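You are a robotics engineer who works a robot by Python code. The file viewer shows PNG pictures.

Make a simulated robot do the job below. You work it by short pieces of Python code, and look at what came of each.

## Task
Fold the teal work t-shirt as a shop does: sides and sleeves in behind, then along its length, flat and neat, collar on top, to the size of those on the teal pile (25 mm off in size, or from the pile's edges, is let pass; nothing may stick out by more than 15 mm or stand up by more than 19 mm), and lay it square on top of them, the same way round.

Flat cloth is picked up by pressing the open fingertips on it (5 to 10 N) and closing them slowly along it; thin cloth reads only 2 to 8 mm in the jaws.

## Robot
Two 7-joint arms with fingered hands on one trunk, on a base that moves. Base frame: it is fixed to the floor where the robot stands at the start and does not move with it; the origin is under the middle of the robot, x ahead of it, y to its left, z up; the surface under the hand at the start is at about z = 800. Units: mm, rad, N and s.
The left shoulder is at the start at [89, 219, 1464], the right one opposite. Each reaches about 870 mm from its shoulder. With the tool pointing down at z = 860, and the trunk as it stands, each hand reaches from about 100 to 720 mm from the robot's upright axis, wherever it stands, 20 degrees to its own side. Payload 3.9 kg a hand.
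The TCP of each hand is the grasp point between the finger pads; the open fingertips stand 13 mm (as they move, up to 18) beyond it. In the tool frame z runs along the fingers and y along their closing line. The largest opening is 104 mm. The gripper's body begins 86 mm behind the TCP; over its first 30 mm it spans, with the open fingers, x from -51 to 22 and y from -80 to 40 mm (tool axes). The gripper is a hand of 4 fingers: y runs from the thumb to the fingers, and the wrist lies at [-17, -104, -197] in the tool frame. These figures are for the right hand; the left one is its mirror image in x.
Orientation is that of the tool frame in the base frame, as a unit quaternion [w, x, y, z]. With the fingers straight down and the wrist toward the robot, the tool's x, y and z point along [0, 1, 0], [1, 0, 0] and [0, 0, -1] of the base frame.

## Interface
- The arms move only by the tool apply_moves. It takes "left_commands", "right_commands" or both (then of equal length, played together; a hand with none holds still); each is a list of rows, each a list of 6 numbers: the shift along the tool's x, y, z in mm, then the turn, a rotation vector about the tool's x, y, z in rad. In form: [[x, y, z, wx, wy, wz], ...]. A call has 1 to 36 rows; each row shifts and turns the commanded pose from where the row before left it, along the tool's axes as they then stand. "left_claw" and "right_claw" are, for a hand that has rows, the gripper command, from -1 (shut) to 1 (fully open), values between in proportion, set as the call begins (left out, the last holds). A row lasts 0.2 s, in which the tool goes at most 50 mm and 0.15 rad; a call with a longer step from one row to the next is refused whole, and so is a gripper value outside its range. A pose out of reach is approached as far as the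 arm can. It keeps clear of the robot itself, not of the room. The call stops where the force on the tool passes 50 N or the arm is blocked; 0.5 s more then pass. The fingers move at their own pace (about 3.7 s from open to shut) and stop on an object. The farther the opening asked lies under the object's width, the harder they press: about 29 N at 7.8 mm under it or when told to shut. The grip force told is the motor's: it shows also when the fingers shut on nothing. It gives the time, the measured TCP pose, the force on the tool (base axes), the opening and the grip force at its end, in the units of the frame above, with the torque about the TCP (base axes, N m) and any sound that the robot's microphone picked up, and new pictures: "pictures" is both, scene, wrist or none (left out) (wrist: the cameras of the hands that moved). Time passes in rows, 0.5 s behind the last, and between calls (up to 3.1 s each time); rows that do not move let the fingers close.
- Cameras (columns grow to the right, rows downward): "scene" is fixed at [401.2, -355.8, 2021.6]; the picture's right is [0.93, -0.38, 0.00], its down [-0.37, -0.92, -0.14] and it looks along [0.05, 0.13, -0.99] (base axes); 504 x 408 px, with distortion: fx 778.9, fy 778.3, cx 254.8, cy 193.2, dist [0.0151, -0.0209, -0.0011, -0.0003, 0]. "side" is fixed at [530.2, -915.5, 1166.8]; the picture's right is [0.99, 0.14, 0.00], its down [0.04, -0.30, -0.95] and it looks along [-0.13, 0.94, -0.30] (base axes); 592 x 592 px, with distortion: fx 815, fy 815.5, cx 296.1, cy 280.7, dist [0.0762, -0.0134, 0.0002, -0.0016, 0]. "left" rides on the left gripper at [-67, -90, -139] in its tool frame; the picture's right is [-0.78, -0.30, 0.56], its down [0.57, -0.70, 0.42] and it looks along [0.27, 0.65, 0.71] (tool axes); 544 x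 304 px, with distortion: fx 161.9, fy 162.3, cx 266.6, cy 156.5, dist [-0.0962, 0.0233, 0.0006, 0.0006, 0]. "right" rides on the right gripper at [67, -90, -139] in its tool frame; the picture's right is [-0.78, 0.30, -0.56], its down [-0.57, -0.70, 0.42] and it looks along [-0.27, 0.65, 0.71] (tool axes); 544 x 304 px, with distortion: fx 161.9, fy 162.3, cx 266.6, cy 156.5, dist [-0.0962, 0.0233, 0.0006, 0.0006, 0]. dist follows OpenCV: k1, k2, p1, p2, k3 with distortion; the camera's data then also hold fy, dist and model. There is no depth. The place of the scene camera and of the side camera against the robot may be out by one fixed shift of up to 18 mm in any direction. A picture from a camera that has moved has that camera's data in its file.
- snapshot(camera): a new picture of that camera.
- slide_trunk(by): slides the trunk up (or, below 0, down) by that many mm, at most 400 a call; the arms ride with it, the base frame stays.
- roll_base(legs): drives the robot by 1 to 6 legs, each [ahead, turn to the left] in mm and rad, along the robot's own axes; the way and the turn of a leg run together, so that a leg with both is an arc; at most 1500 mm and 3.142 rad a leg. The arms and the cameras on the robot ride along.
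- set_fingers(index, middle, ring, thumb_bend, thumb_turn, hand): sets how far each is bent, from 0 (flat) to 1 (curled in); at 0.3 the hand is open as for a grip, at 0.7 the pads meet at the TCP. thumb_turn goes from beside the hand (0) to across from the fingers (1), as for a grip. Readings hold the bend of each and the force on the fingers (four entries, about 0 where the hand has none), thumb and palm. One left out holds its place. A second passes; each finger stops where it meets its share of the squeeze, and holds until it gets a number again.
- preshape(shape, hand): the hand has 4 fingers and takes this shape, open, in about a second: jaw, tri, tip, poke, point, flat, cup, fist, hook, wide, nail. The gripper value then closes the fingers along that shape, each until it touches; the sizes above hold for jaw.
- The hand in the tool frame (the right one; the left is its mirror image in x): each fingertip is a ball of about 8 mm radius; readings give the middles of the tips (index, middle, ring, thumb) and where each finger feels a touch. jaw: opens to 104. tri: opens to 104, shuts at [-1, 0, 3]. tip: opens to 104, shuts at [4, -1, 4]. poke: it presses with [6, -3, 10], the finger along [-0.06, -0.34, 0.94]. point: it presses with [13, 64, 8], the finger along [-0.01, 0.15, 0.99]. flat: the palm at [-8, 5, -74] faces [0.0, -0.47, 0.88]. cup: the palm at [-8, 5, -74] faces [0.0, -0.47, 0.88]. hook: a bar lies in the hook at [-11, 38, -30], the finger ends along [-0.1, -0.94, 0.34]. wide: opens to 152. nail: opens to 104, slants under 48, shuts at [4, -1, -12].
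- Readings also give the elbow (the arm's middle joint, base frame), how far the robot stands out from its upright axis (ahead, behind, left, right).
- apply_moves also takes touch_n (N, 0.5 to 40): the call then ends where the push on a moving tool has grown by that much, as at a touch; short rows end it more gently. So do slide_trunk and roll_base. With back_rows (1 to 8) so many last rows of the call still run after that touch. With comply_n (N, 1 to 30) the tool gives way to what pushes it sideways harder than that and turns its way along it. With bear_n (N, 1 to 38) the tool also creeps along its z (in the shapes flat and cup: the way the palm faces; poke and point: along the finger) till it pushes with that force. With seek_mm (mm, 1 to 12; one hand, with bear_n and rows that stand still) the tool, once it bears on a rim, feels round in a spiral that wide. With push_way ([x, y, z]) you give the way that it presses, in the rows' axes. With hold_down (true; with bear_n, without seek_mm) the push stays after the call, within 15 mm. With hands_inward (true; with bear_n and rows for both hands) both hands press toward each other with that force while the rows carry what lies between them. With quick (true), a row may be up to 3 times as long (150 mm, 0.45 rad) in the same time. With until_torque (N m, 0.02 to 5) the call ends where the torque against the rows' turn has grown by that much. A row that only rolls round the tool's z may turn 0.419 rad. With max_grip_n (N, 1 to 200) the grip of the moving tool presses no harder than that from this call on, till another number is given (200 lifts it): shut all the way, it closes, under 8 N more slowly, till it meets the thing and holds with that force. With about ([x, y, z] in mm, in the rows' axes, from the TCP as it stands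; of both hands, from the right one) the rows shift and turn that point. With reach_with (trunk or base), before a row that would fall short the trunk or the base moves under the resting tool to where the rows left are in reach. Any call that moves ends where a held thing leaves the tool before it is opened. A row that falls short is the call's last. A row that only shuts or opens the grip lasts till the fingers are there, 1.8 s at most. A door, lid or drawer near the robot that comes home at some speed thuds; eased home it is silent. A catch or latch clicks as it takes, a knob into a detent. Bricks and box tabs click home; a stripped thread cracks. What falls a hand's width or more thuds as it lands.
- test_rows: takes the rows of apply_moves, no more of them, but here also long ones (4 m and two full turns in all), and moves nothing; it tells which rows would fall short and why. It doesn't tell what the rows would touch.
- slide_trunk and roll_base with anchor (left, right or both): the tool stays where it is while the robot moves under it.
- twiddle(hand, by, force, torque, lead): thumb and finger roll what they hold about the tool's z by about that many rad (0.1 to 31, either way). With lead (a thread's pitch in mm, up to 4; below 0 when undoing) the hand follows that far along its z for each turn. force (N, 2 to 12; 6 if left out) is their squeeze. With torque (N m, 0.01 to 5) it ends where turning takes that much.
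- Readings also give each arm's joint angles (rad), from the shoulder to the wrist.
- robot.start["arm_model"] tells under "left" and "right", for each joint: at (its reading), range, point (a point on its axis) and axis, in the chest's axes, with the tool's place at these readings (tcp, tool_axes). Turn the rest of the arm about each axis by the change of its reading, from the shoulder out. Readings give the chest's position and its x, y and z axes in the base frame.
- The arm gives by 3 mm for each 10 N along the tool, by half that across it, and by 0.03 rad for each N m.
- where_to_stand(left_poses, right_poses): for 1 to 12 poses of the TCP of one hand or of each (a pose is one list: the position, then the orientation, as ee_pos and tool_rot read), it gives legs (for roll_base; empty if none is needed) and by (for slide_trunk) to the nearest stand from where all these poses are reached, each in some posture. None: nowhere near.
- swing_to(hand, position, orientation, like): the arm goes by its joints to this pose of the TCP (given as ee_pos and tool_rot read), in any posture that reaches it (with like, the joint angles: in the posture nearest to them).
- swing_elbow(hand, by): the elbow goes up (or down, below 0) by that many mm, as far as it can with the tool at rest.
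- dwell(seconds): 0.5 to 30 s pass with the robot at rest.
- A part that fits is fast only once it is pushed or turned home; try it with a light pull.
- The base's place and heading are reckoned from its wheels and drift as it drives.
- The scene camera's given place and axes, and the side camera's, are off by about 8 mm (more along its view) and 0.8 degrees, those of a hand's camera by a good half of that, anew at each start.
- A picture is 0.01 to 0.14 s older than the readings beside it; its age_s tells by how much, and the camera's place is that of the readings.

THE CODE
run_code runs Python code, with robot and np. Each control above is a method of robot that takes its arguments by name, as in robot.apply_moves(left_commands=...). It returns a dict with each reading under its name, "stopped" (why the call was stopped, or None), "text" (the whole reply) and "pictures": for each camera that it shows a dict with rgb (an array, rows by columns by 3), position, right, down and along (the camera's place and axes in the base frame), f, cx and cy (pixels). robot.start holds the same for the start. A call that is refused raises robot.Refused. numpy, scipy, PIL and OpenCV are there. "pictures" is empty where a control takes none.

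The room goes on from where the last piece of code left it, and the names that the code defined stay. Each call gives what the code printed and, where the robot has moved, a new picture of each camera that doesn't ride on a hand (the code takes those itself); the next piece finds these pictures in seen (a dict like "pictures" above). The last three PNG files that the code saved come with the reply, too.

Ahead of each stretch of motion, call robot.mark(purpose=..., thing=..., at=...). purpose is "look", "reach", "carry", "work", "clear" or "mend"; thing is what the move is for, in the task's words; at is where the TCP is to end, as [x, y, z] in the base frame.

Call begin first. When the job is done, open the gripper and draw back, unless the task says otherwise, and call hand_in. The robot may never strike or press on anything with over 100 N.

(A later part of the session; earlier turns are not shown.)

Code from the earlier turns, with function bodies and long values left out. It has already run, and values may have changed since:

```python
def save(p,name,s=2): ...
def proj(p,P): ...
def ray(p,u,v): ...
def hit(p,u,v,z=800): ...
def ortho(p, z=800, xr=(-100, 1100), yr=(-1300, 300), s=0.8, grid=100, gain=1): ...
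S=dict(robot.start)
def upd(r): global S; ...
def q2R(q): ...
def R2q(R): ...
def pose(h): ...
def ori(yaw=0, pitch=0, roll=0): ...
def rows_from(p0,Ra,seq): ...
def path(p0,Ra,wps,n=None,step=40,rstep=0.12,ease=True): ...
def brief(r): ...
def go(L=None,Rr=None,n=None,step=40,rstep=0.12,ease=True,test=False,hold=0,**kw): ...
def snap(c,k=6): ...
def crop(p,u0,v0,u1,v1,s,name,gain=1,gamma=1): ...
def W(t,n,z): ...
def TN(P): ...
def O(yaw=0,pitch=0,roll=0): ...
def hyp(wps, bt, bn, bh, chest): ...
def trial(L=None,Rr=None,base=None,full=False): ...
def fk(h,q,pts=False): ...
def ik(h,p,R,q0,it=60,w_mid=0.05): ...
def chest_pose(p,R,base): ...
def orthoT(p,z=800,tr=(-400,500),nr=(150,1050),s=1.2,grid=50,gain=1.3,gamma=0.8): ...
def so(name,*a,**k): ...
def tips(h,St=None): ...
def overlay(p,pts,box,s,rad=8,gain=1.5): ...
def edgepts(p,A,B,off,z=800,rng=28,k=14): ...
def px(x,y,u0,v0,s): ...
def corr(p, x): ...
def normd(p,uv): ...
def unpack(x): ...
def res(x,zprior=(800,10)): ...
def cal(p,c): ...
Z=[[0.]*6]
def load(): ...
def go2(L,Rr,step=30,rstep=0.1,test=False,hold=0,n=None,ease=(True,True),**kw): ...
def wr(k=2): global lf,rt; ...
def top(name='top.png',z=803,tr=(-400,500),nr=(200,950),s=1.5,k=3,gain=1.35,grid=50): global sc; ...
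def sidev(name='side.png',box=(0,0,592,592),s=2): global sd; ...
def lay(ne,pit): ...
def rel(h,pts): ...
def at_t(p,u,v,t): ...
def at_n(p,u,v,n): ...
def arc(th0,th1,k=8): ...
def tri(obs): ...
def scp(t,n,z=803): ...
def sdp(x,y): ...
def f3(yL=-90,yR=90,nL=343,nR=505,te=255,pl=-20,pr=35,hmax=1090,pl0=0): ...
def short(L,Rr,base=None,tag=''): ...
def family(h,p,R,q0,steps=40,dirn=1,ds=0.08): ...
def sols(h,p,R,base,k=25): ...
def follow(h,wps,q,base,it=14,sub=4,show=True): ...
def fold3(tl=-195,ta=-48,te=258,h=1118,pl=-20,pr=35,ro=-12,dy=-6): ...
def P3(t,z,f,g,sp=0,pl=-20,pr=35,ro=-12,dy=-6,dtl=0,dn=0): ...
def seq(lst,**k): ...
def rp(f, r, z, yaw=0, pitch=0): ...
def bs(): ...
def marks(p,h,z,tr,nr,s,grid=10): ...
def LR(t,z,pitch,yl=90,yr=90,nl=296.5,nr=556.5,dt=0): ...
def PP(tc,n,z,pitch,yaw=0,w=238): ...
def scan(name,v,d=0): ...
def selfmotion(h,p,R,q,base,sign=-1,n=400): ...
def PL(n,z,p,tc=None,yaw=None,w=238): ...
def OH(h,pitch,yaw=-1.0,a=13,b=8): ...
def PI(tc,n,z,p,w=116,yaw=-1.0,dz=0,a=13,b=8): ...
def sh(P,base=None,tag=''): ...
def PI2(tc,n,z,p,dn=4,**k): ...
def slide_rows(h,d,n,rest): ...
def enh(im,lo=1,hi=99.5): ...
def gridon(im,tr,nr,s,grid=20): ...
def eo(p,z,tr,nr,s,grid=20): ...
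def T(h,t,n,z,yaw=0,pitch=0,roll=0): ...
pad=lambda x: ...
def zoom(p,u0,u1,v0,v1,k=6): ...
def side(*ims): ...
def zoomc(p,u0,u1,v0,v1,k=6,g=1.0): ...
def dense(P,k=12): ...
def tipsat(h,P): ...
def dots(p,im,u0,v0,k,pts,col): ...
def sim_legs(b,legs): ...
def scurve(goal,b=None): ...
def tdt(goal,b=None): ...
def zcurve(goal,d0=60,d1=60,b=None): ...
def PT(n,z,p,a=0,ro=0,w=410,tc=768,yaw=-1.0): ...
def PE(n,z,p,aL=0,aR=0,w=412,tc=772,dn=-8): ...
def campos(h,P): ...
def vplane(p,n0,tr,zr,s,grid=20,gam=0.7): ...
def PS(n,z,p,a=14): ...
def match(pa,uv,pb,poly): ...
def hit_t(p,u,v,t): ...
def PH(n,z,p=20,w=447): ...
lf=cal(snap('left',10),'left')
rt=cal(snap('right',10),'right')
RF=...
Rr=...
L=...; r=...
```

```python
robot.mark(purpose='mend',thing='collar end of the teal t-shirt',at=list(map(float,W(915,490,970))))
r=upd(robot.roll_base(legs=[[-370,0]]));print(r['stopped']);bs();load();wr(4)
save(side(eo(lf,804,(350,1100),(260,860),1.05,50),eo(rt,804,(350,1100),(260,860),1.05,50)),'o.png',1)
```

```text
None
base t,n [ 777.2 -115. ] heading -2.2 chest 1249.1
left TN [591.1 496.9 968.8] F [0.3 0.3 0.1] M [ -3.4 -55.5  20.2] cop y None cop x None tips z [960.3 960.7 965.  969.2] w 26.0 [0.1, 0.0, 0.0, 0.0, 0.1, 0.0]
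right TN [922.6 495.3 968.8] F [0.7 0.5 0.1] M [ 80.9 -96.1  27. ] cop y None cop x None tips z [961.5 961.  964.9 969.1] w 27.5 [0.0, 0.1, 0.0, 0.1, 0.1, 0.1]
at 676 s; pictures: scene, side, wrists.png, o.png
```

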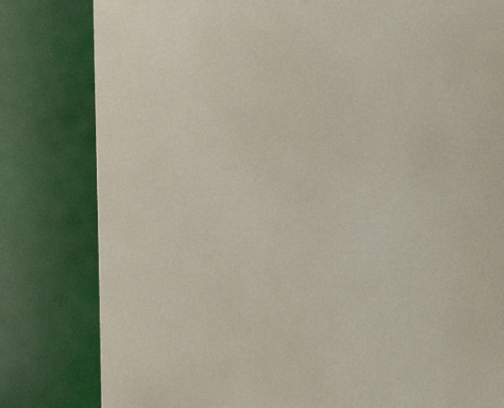

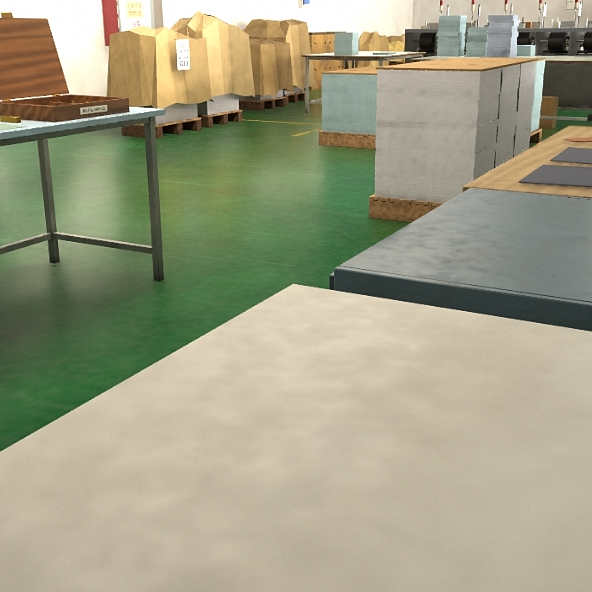

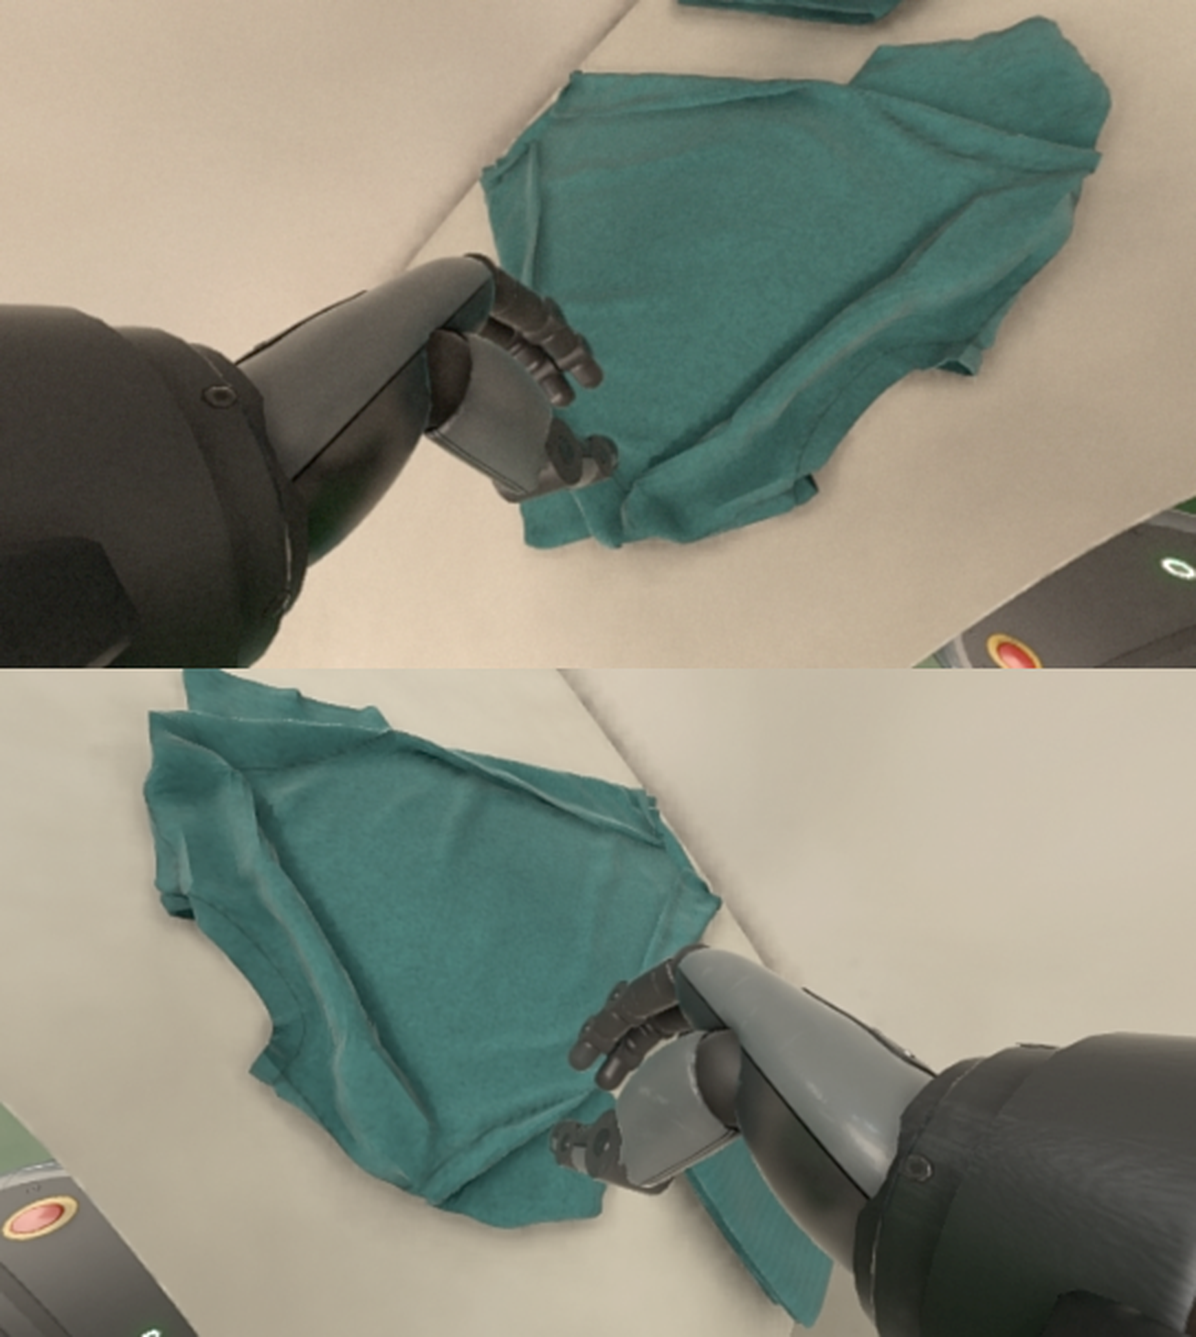

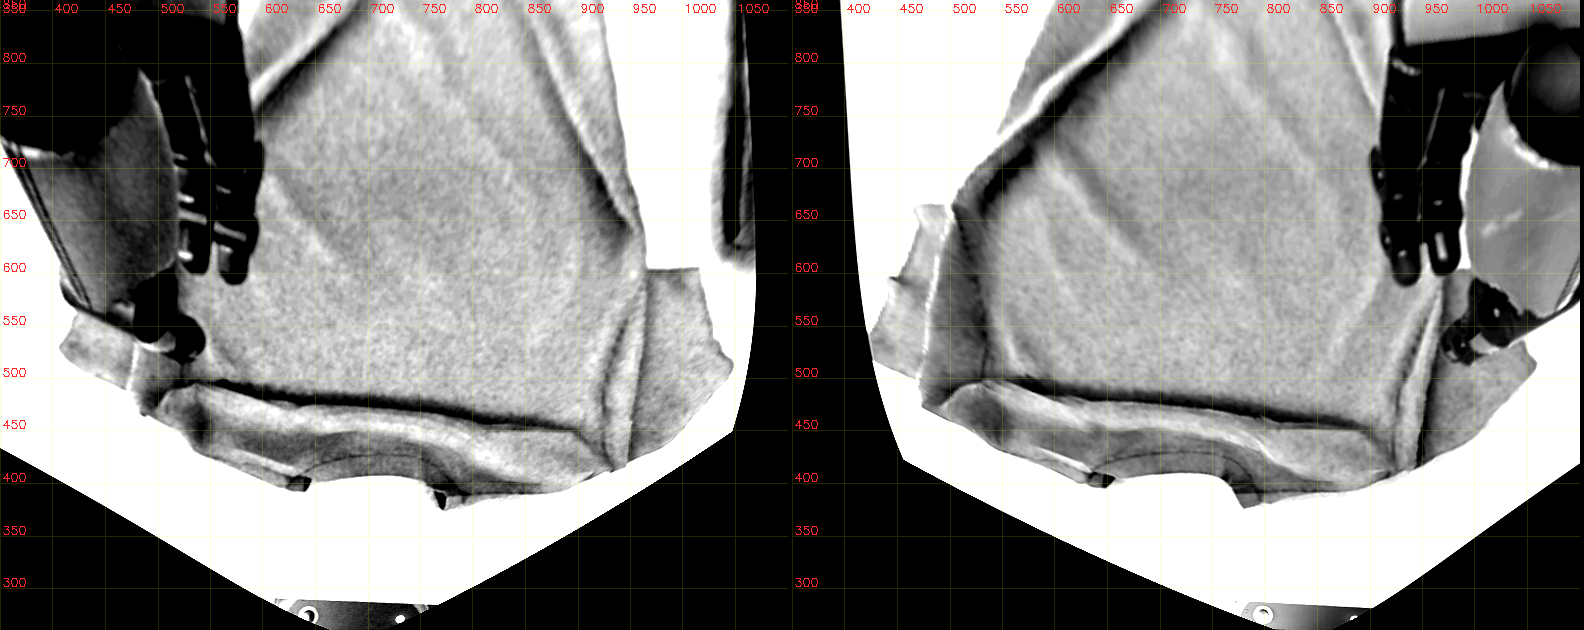

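```python
L=[T('left',595,418,862,-26,3)];Rr=[T('right',828,396,862,16,3)]
r=go2(L,Rr,step=25,rstep=0.1,test=True)
if 'every row' in r['text']:
    robot.mark(purpose='mend',thing='shoulders of the teal t-shirt',at=list(map(float,W(828,400,812))))
    go2(L,Rr,step=25,rstep=0.1,left_claw=-1,right_claw=-1);wr(3)
    save(side(marks(lf,'left',806,(520,780),(330,540),3,20),marks(rt,'right',806,(660,920),(330,540),3,20)),'o.png',1)
```

```text
9 every row is in reach
rows 9 stopped None t 678.5
left TN [595.2 416.7 863. ] F [ 0.6  0.1 -0.1] M [ -7.7 -65.6  36.5] cop y None cop x None tips z [859.4 859.4 864.1 860.4] w 0.0 [0.0, 0.0, 0.0, 0.1, 0.1, 0.1]
right TN [827.9 393.8 863.2] F [0.5 0.5 0. ] M [ 65.9 -75.3  26.3] cop y None cop x None tips z [860.3 859.6 863.4 860.2] w 0.0 [0.1, 0.1, 0.0, 0.0, 0.0, 0.0]
at 679 s; pictures: scene, side, wrists.png, o.png
```

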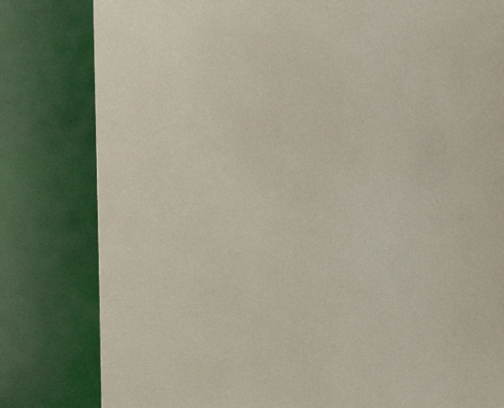

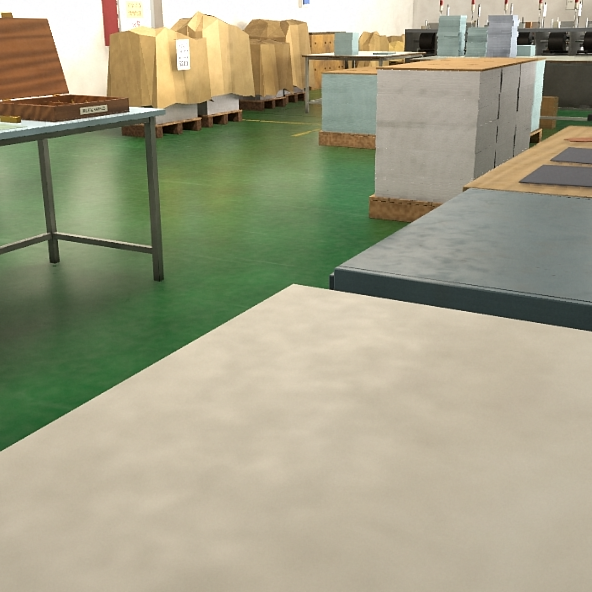

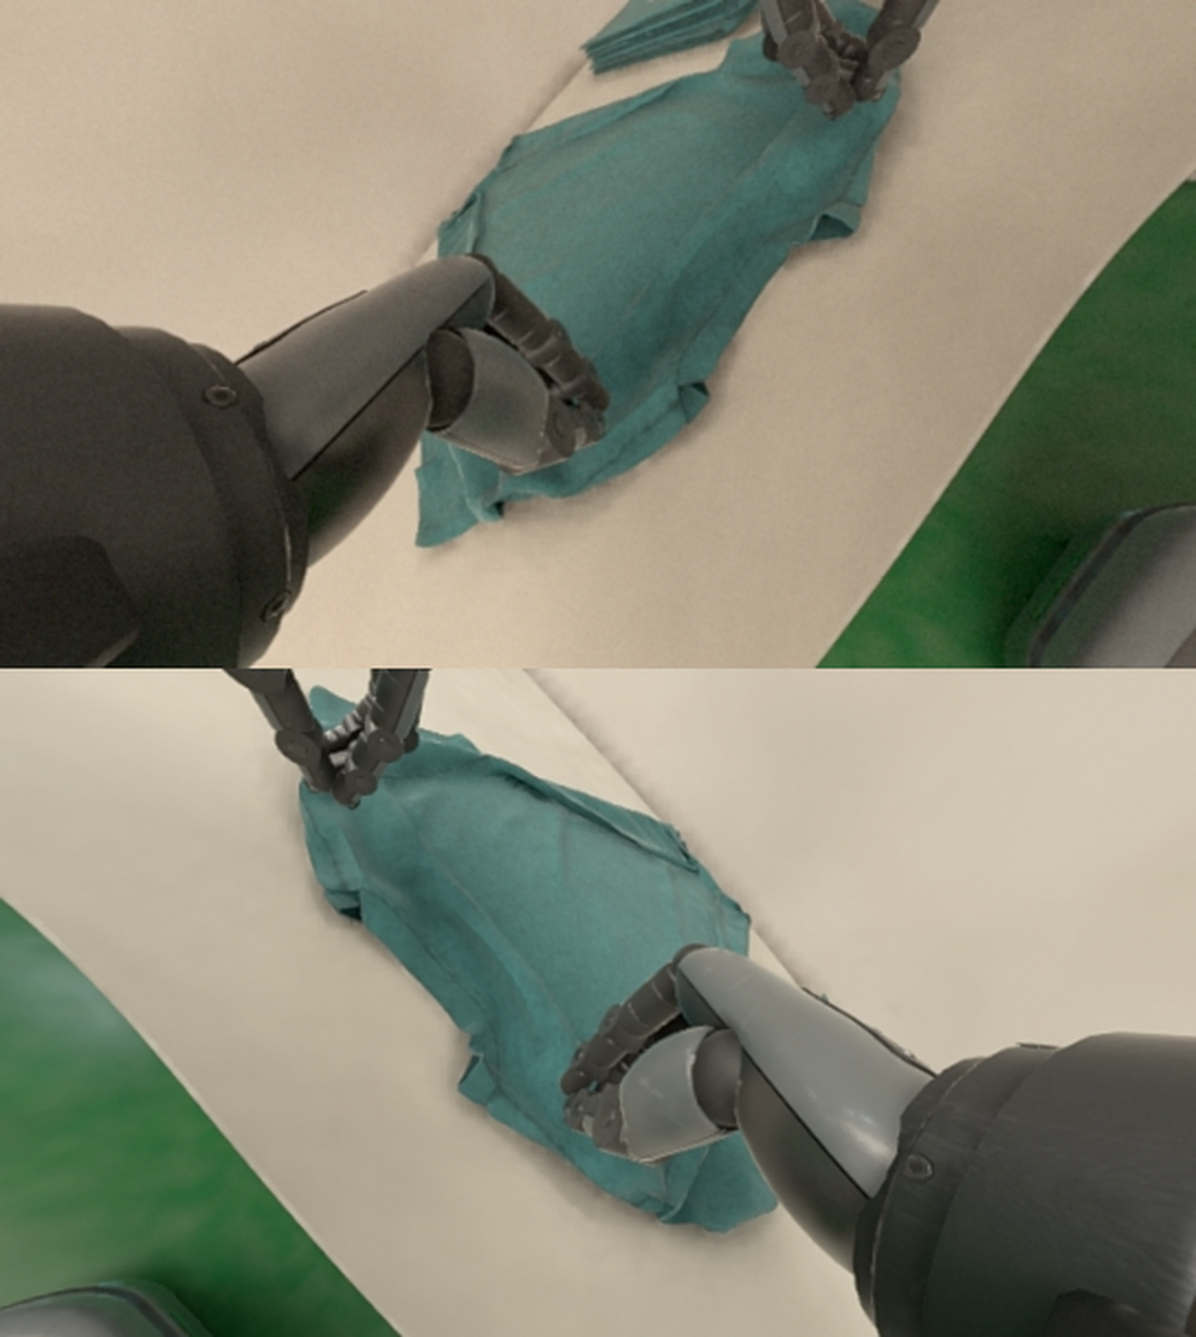

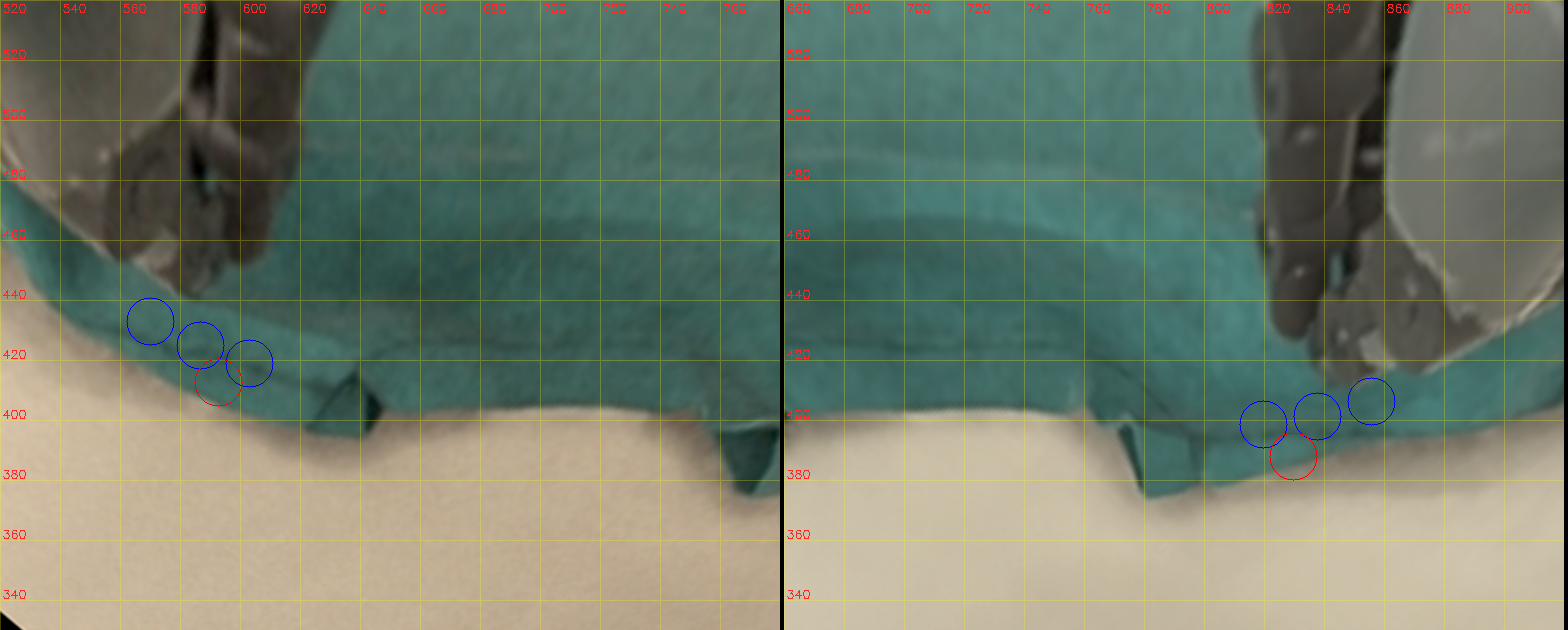

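```python
go2([T('left',597,418,826,-26,0)],[T('right',825,398,824,14,0)],step=14)
upd(robot.apply_moves(left_commands=Z*6,right_commands=Z*6,bear_n=6));load()
upd(robot.apply_moves(left_commands=slide_rows('left',W(-6,-58,0),8,1),right_commands=slide_rows('right',W(-1,-52,0),8,1),bear_n=6));load();wr(3)
save(side(eo(lf,804,(400,1050),(260,760),1.2,50),eo(rt,804,(400,1050),(260,760),1.2,50)),'o.png',1)
```

```text
rows 5 stopped None t 680.0
left TN [596.5 418.7 825.6] F [ 0.4  0.1 -0.1] M [-14.3 -56.6  29.9] cop y None cop x None tips z [821.4 821.7 824.8 823.3] w 0.0 [0.0, 0.0, 0.0, 0.0, 0.0, 0.0]
right TN [825.1 399.2 823.5] F [ 0.2 -0.   0.1] M [-12.9 -28.9   9.7] cop y None cop x None tips z [820.6 820.  823.9 822.4] w 0.0 [0.0, 0.1, 0.1, 0.0, 0.0, 0.0]
left TN [597.1 418.9 813.5] F [ 0.4 -0.3 -4.4] M [-42.8 -56.5  39.7] cop y 9.7 cop x -12.8 tips z [809.3 809.8 813.6 811.7] w 0.0 [0.1, 0.0, 0.1, 0.0, 0.1, 0.0]
right TN [824.6 399.  810.8] F [-0.   0.6 -3.8] M [ 34.  -63.8  19.3] cop y -8.9 cop x -16.8 tips z [807.2 807.3 811.2 810.6] w 0.0 [0.0, 0.0, 0.0, 0.0, 0.0, 0.0]
left TN [591.4 361.4 813.3] F [ 0.6  1.9 -5. ] M [-42.8 -56.6  49.6] cop y 8.6 cop x -11.4 tips z [809.1 809.6 813.4 811.5] w 0.0 [0.0, 0.0, 0.0, 0.0, 0.0, 0.1]
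right TN [823.2 347.5 810.4] F [-0.1  1.9 -7. ] M [-25.8 -58.1  19. ] cop y 3.7 cop x -8.3 tips z [806.8 806.9 810.7 810.2] w 0.0 [0.1, 0.0, 0.0, 0.0, 0.0, 0.0]
at 684 s; pictures: scene, side, wrists.png, o.png
```

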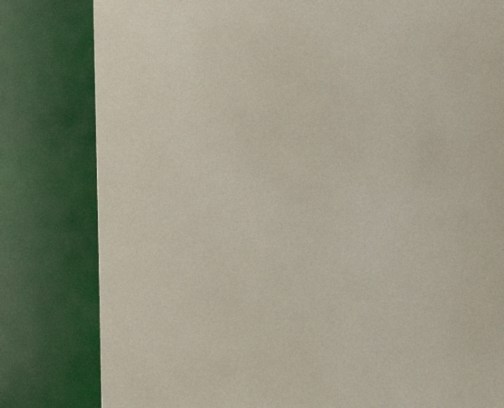

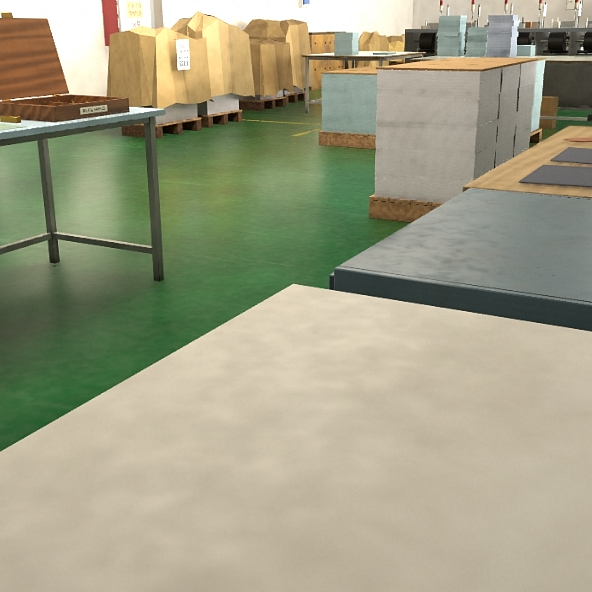

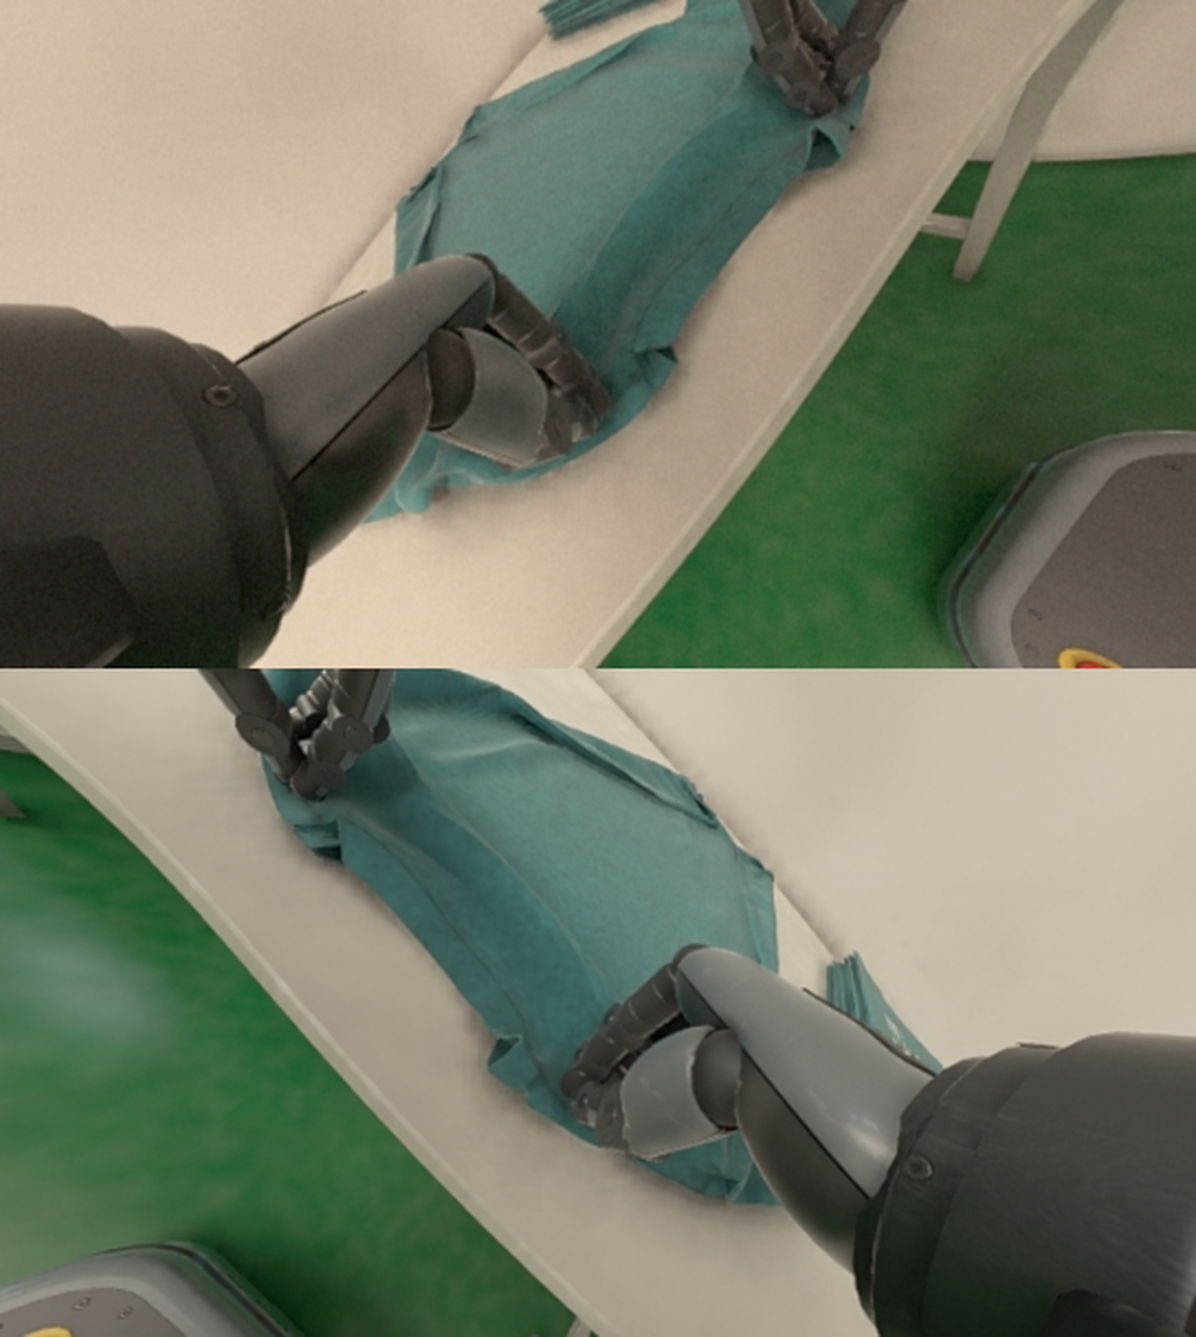

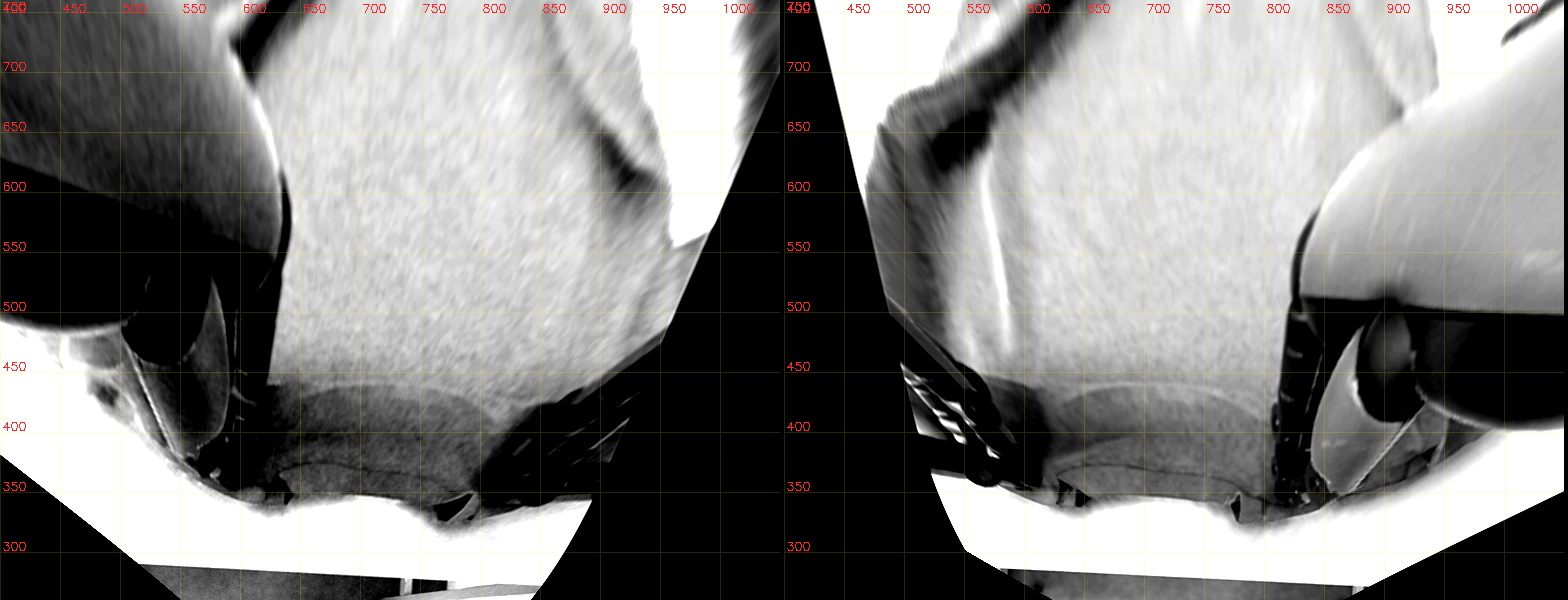

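```python
L=[T('left',593,365,850,-27,0),T('left',670,450,880,-35,0),T('left',735,505,850,-38,0),T('left',738,508,824,-38,0)]
r=go(L=L,step=28,test=True)
if 'every row' in r['text']:
    robot.mark(purpose='mend',thing='cross pleat under the collar of the teal t-shirt',at=list(map(float,W(738,508,814))))
    go(L=L,step=28)
    upd(robot.apply_moves(left_commands=Z*6,bear_n=11,hold_down=True));load()
    upd(robot.apply_moves(right_commands=Z*2+slide_rows('right',W(2,-36,0),7,1),bear_n=3.5));load();wr(3)
    save(side(eo(lf,804,(600,1050),(260,660),1.6,50),eo(rt,804,(500,950),(260,660),1.6,50)),'o.png',1)
```

```text
12 every row is in reach
left fingertips at the last pose, as now bent (base frame): [[228.0, -872.0, 814.0], [242.0, -861.0, 814.0], [256.0, -849.0, 818.0], [231.0, -863.0, 817.0]]
stopped: None
left pos [ 231.6 -864.5  819.3] F [0.6, 0.3, 0.2] w 0.0 gf 3.1
right pos [  53.  -892.1  810.3] F [1.0, -0.3, 7.2] w 0.0 gf 29.2
base [-367.8, -694.2, -0.378] chest [-367.6, -694.5, 1249.5] t 687.5
left TN [738.9 508.9 812.7] F [  1.   -0.2 -10.9] M [-85.1 -89.8  19.8] cop y 7.8 cop x -8.2 tips z [809.1 810.1 813.3 811.4] w 0.0 [0.0, 0.0, 0.0, 0.1, 0.0, 0.1]
right TN [823.3 347.1 810.4] F [-0.   1.7 -6.5] M [-14.9 -49.1  19.2] cop y 2.3 cop x -7.6 tips z [806.8 807.4 810.7 810.2] w 0.0 [0.0, 0.0, 0.0, 0.0, 0.0, 0.0]
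left TN [738.9 508.8 812.7] F [  0.8  -0.6 -11.1] M [ -88.2 -103.6   39.8] cop y 7.9 cop x -9.3 tips z [809.1 810.1 813.3 811.4] w 0.0 [0.0, 0.1, 0.0, 0.0, 0.1, 0.0]
right TN [825.1 310.8 810.6] F [ 0.7  2.3 -3.2] M [   0.  -101.5   68.6] cop y -0.0 cop x -32.0 tips z [807.  807.1 811.  810.4] w 0.0 [0.0, 0.0, 0.0, 0.0, 0.0, 0.1]
at 691 s; pictures: scene, side, wrists.png, o.png
```

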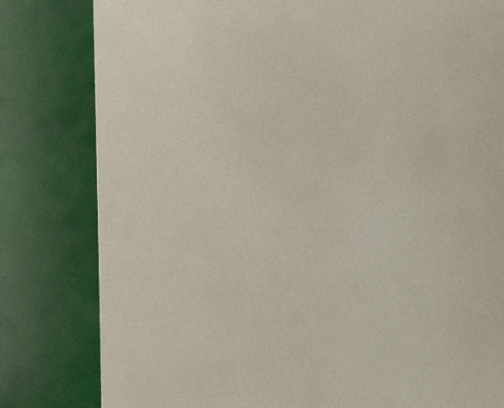

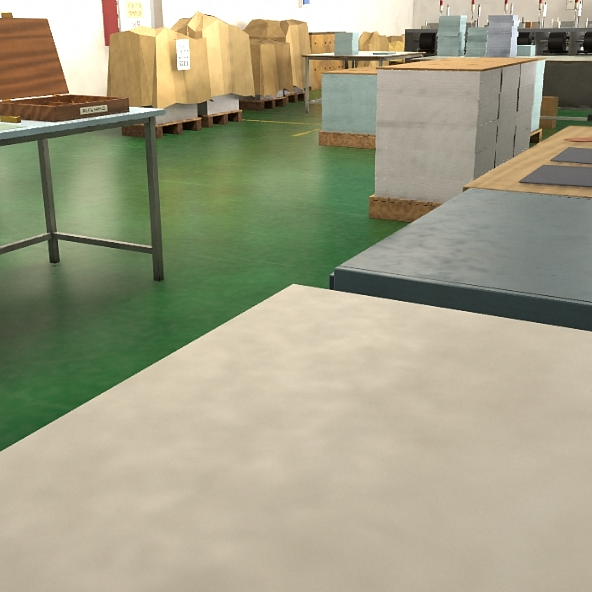

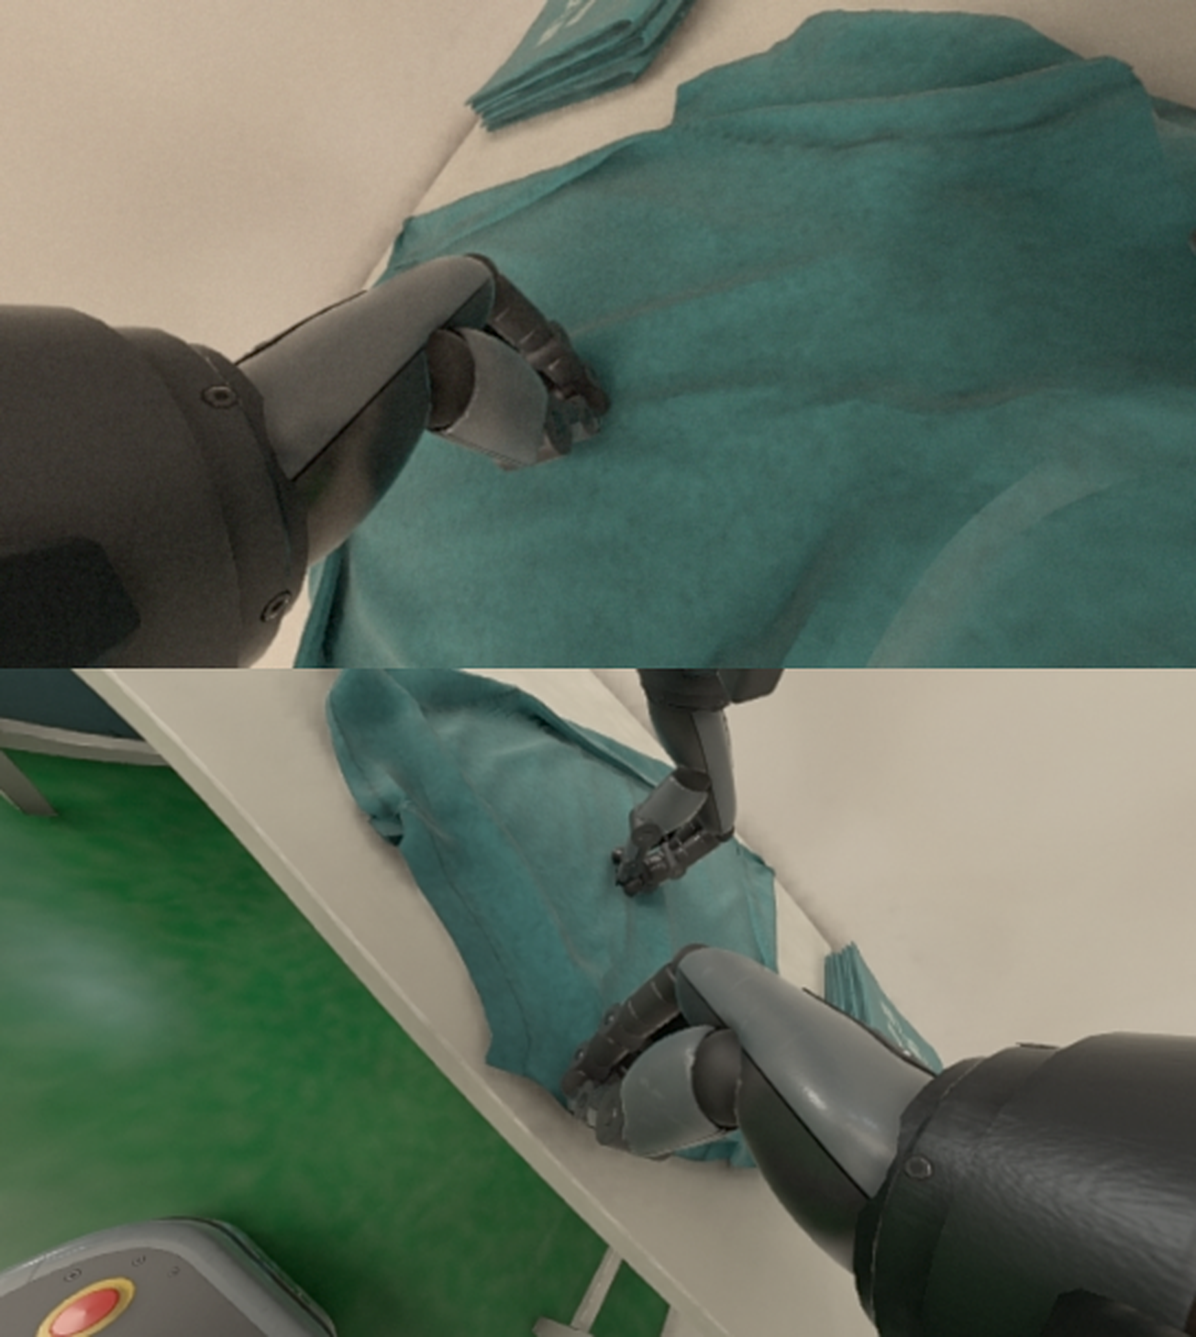

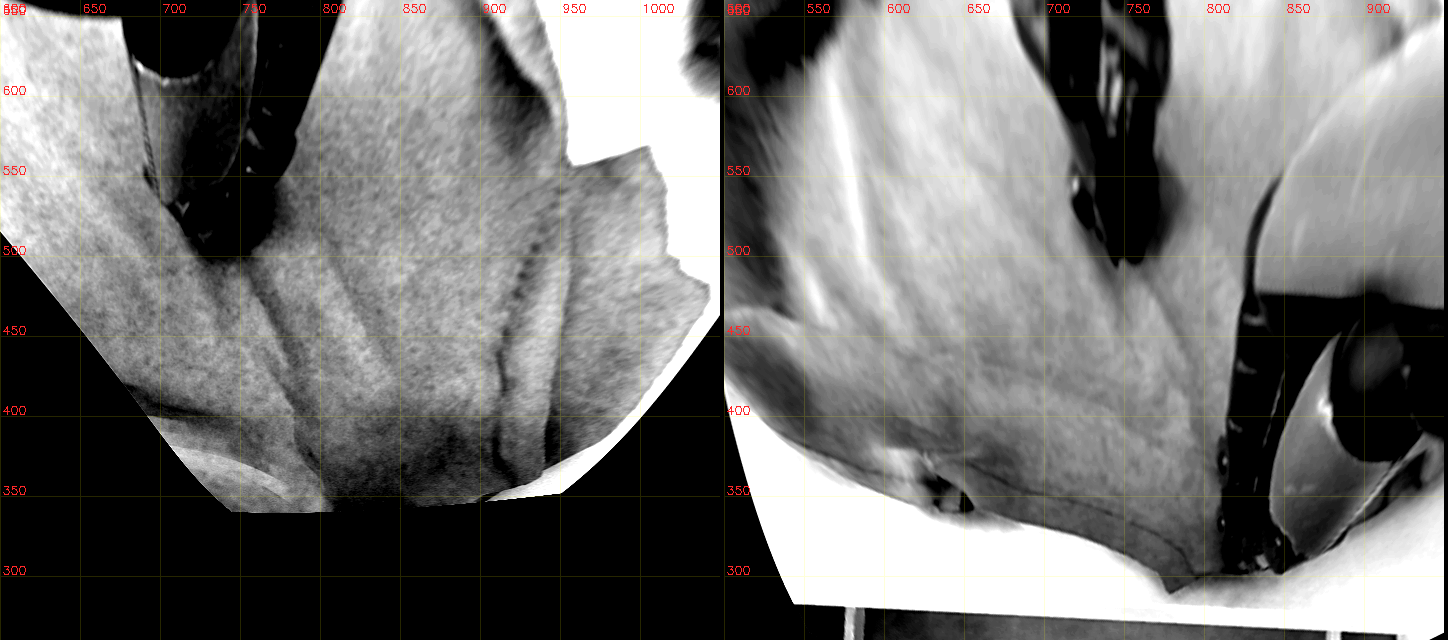

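```python
L=[T('left',732,503,852,-38,0),T('left',615,405,880,-30,0),T('left',588,365,860,-27,0),T('left',588,363,842,-27,0)]
Rr=[T('right',826,314,850,15,0),T('right',835,410,885,25,0),T('right',730,510,865,38,0),T('right',682,528,830,40,0)]
r=go2(L,Rr,step=30,rstep=0.12,test=True)
if 'every row' in r['text']:
    go2(L,Rr,step=30,rstep=0.12);wr(3)
    save(side(marks(lf,'left',806,(500,760),(290,500),3,20),marks(rt,'left',806,(460,720),(290,500),3,20)),'o.png',1)
```

```text
16 every row is in reach
rows 16 stopped None t 695.0
left TN [587.  362.4 836.6] F [ 0.3 -0.2 -0.1] M [-50.9 -47.9  20.5] cop y None cop x None tips z [833.1 832.5 835.9 834.3] w 0.0 [0.0, 0.0, 0.0, 0.0, 0.0, 0.0]
right TN [682.4 527.4 825.5] F [0.3 0.4 0.3] M [ 29.2 -21.1   0.1] cop y None cop x None tips z [820.8 821.5 825.1 824.7] w 0.0 [0.0, 0.1, 0.1, 0.1, 0.0, 0.0]
at 695 s; pictures: scene, side, wrists.png, o.png
```

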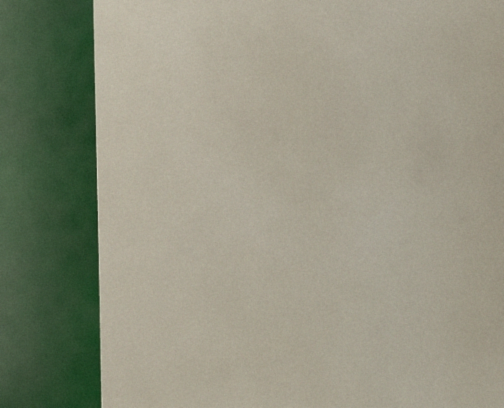

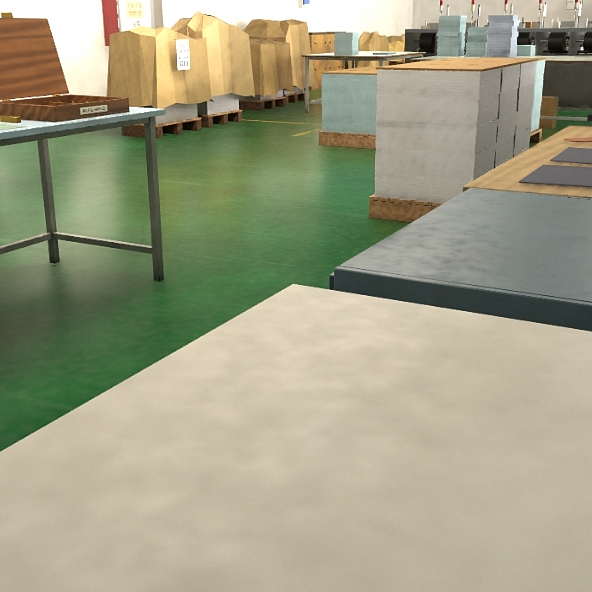

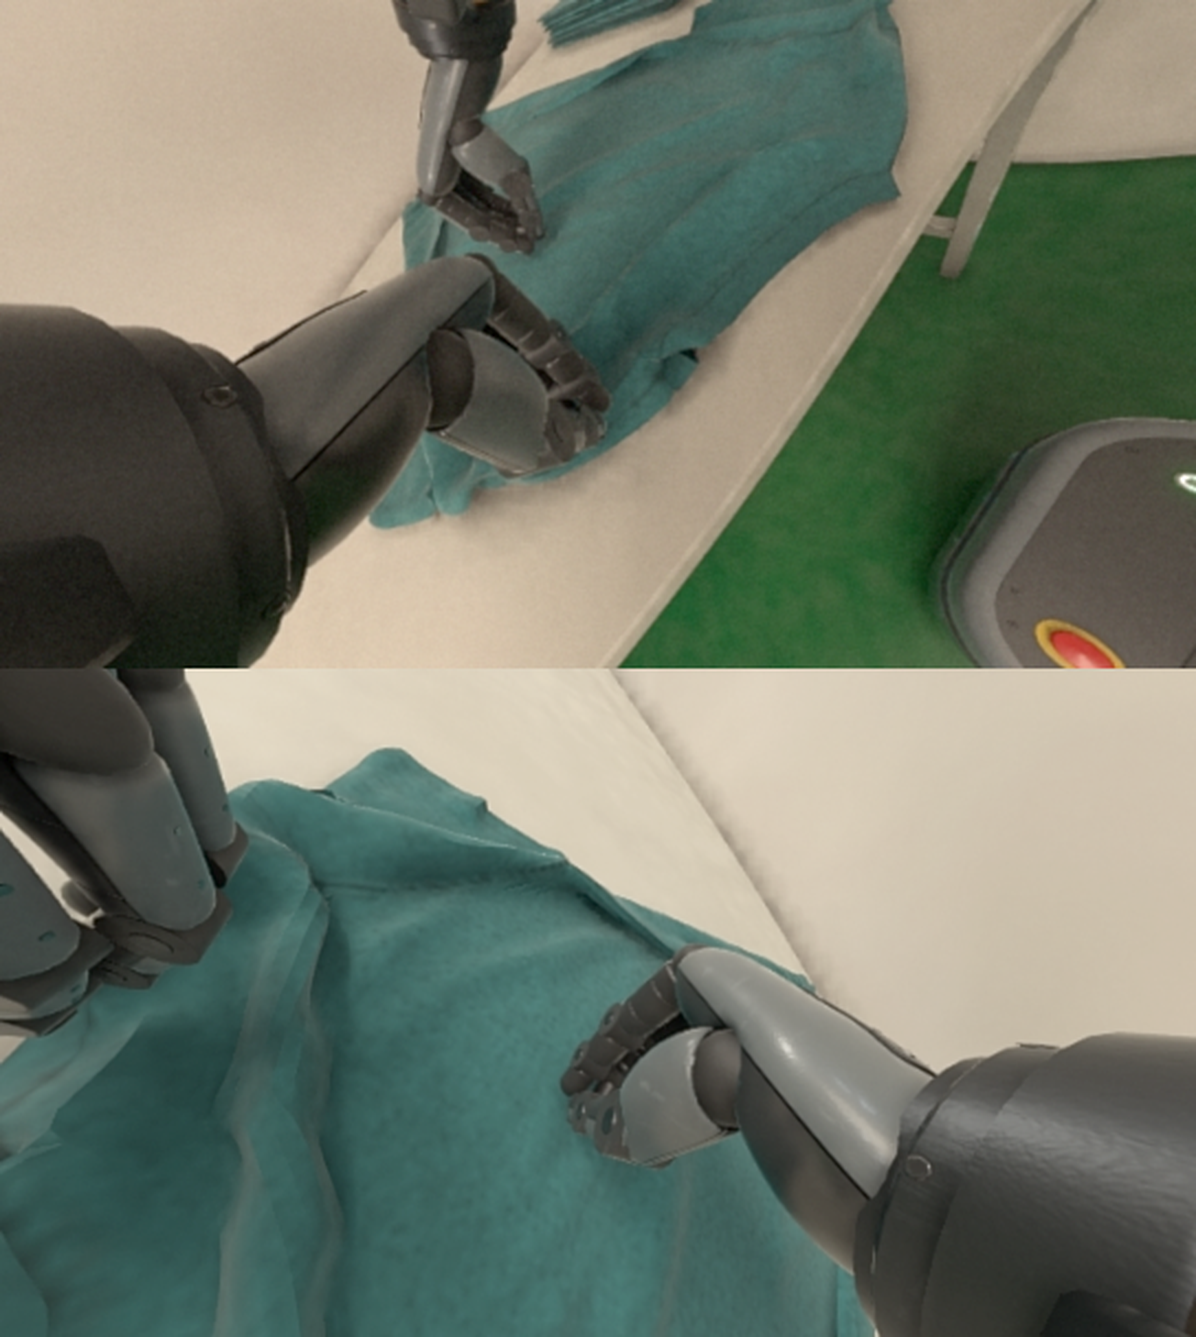

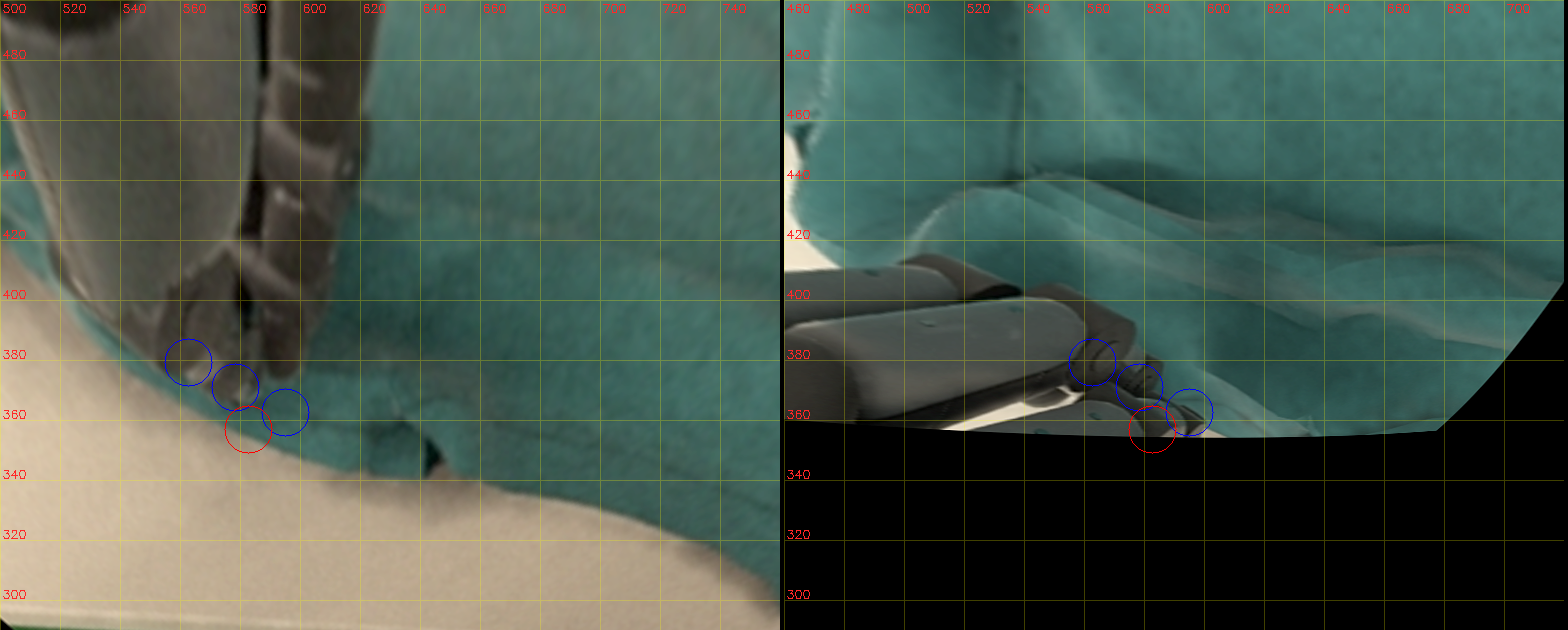

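```python
go(L=[T('left',589,365,824,-27,0)],step=12)
upd(robot.apply_moves(right_commands=Z*6,bear_n=11,hold_down=True))
upd(robot.apply_moves(left_commands=Z*5,bear_n=4));load()
upd(robot.apply_moves(left_commands=slide_rows('left',W(-9,-42,0),8,1),bear_n=3.8));load();wr(3)
save(side(eo(lf,804,(450,900),(260,660),1.6,50),eo(rt,804,(380,830),(260,660),1.6,50)),'o.png',1)
```

```text
stopped: None
left pos [ 147.  -677.3  824. ] F [0.4, 0.4, 0.2] w 0.0 gf 3.1
right pos [ 269.3 -819.1  825.6] F [0.2, 0.2, -0.2] w 0.0 gf 2.8
base [-367.8, -694.2, -0.378] chest [-367.2, -694.7, 1249.6] t 696.0
left TN [588.8 363.6 816.8] F [ 0.5  0.1 -0.1] M [-22.5 -63.2  40. ] cop y None cop x None tips z [812.8 812.8 816.5 815. ] w 0.0 [0.0, 0.1, 0.0, 0.1, 0.0, 0.0]
right TN [681.3 528.3 810.9] F [ -0.4   0.7 -10.8] M [  52.9 -225.8   30.3] cop y -4.9 cop x -20.9 tips z [807.9 806.6 811.2 810.8] w 0.0 [0.0, 0.0, 0.0, 0.0, 0.1, 0.0]
left TN [580.4 321.5 812.6] F [ 0.2  0.6 -2.2] M [-15.8 -70.7  69.7] cop y 7.2 cop x -32.2 tips z [808.6 807.6 812.3 810.8] w 0.0 [0.0, 0.1, 0.0, 0.0, 0.1, 0.1]
right TN [681.2 528.1 811. ] F [ -0.5   0.8 -10.3] M [  47.1 -238.6   40.3] cop y -4.6 cop x -23.2 tips z [808.  806.7 811.3 810.9] w 0.0 [0.0, 0.0, 0.0, 0.0, 0.0, 0.0]
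at 702 s; pictures: scene, side, wrists.png, o.png
```

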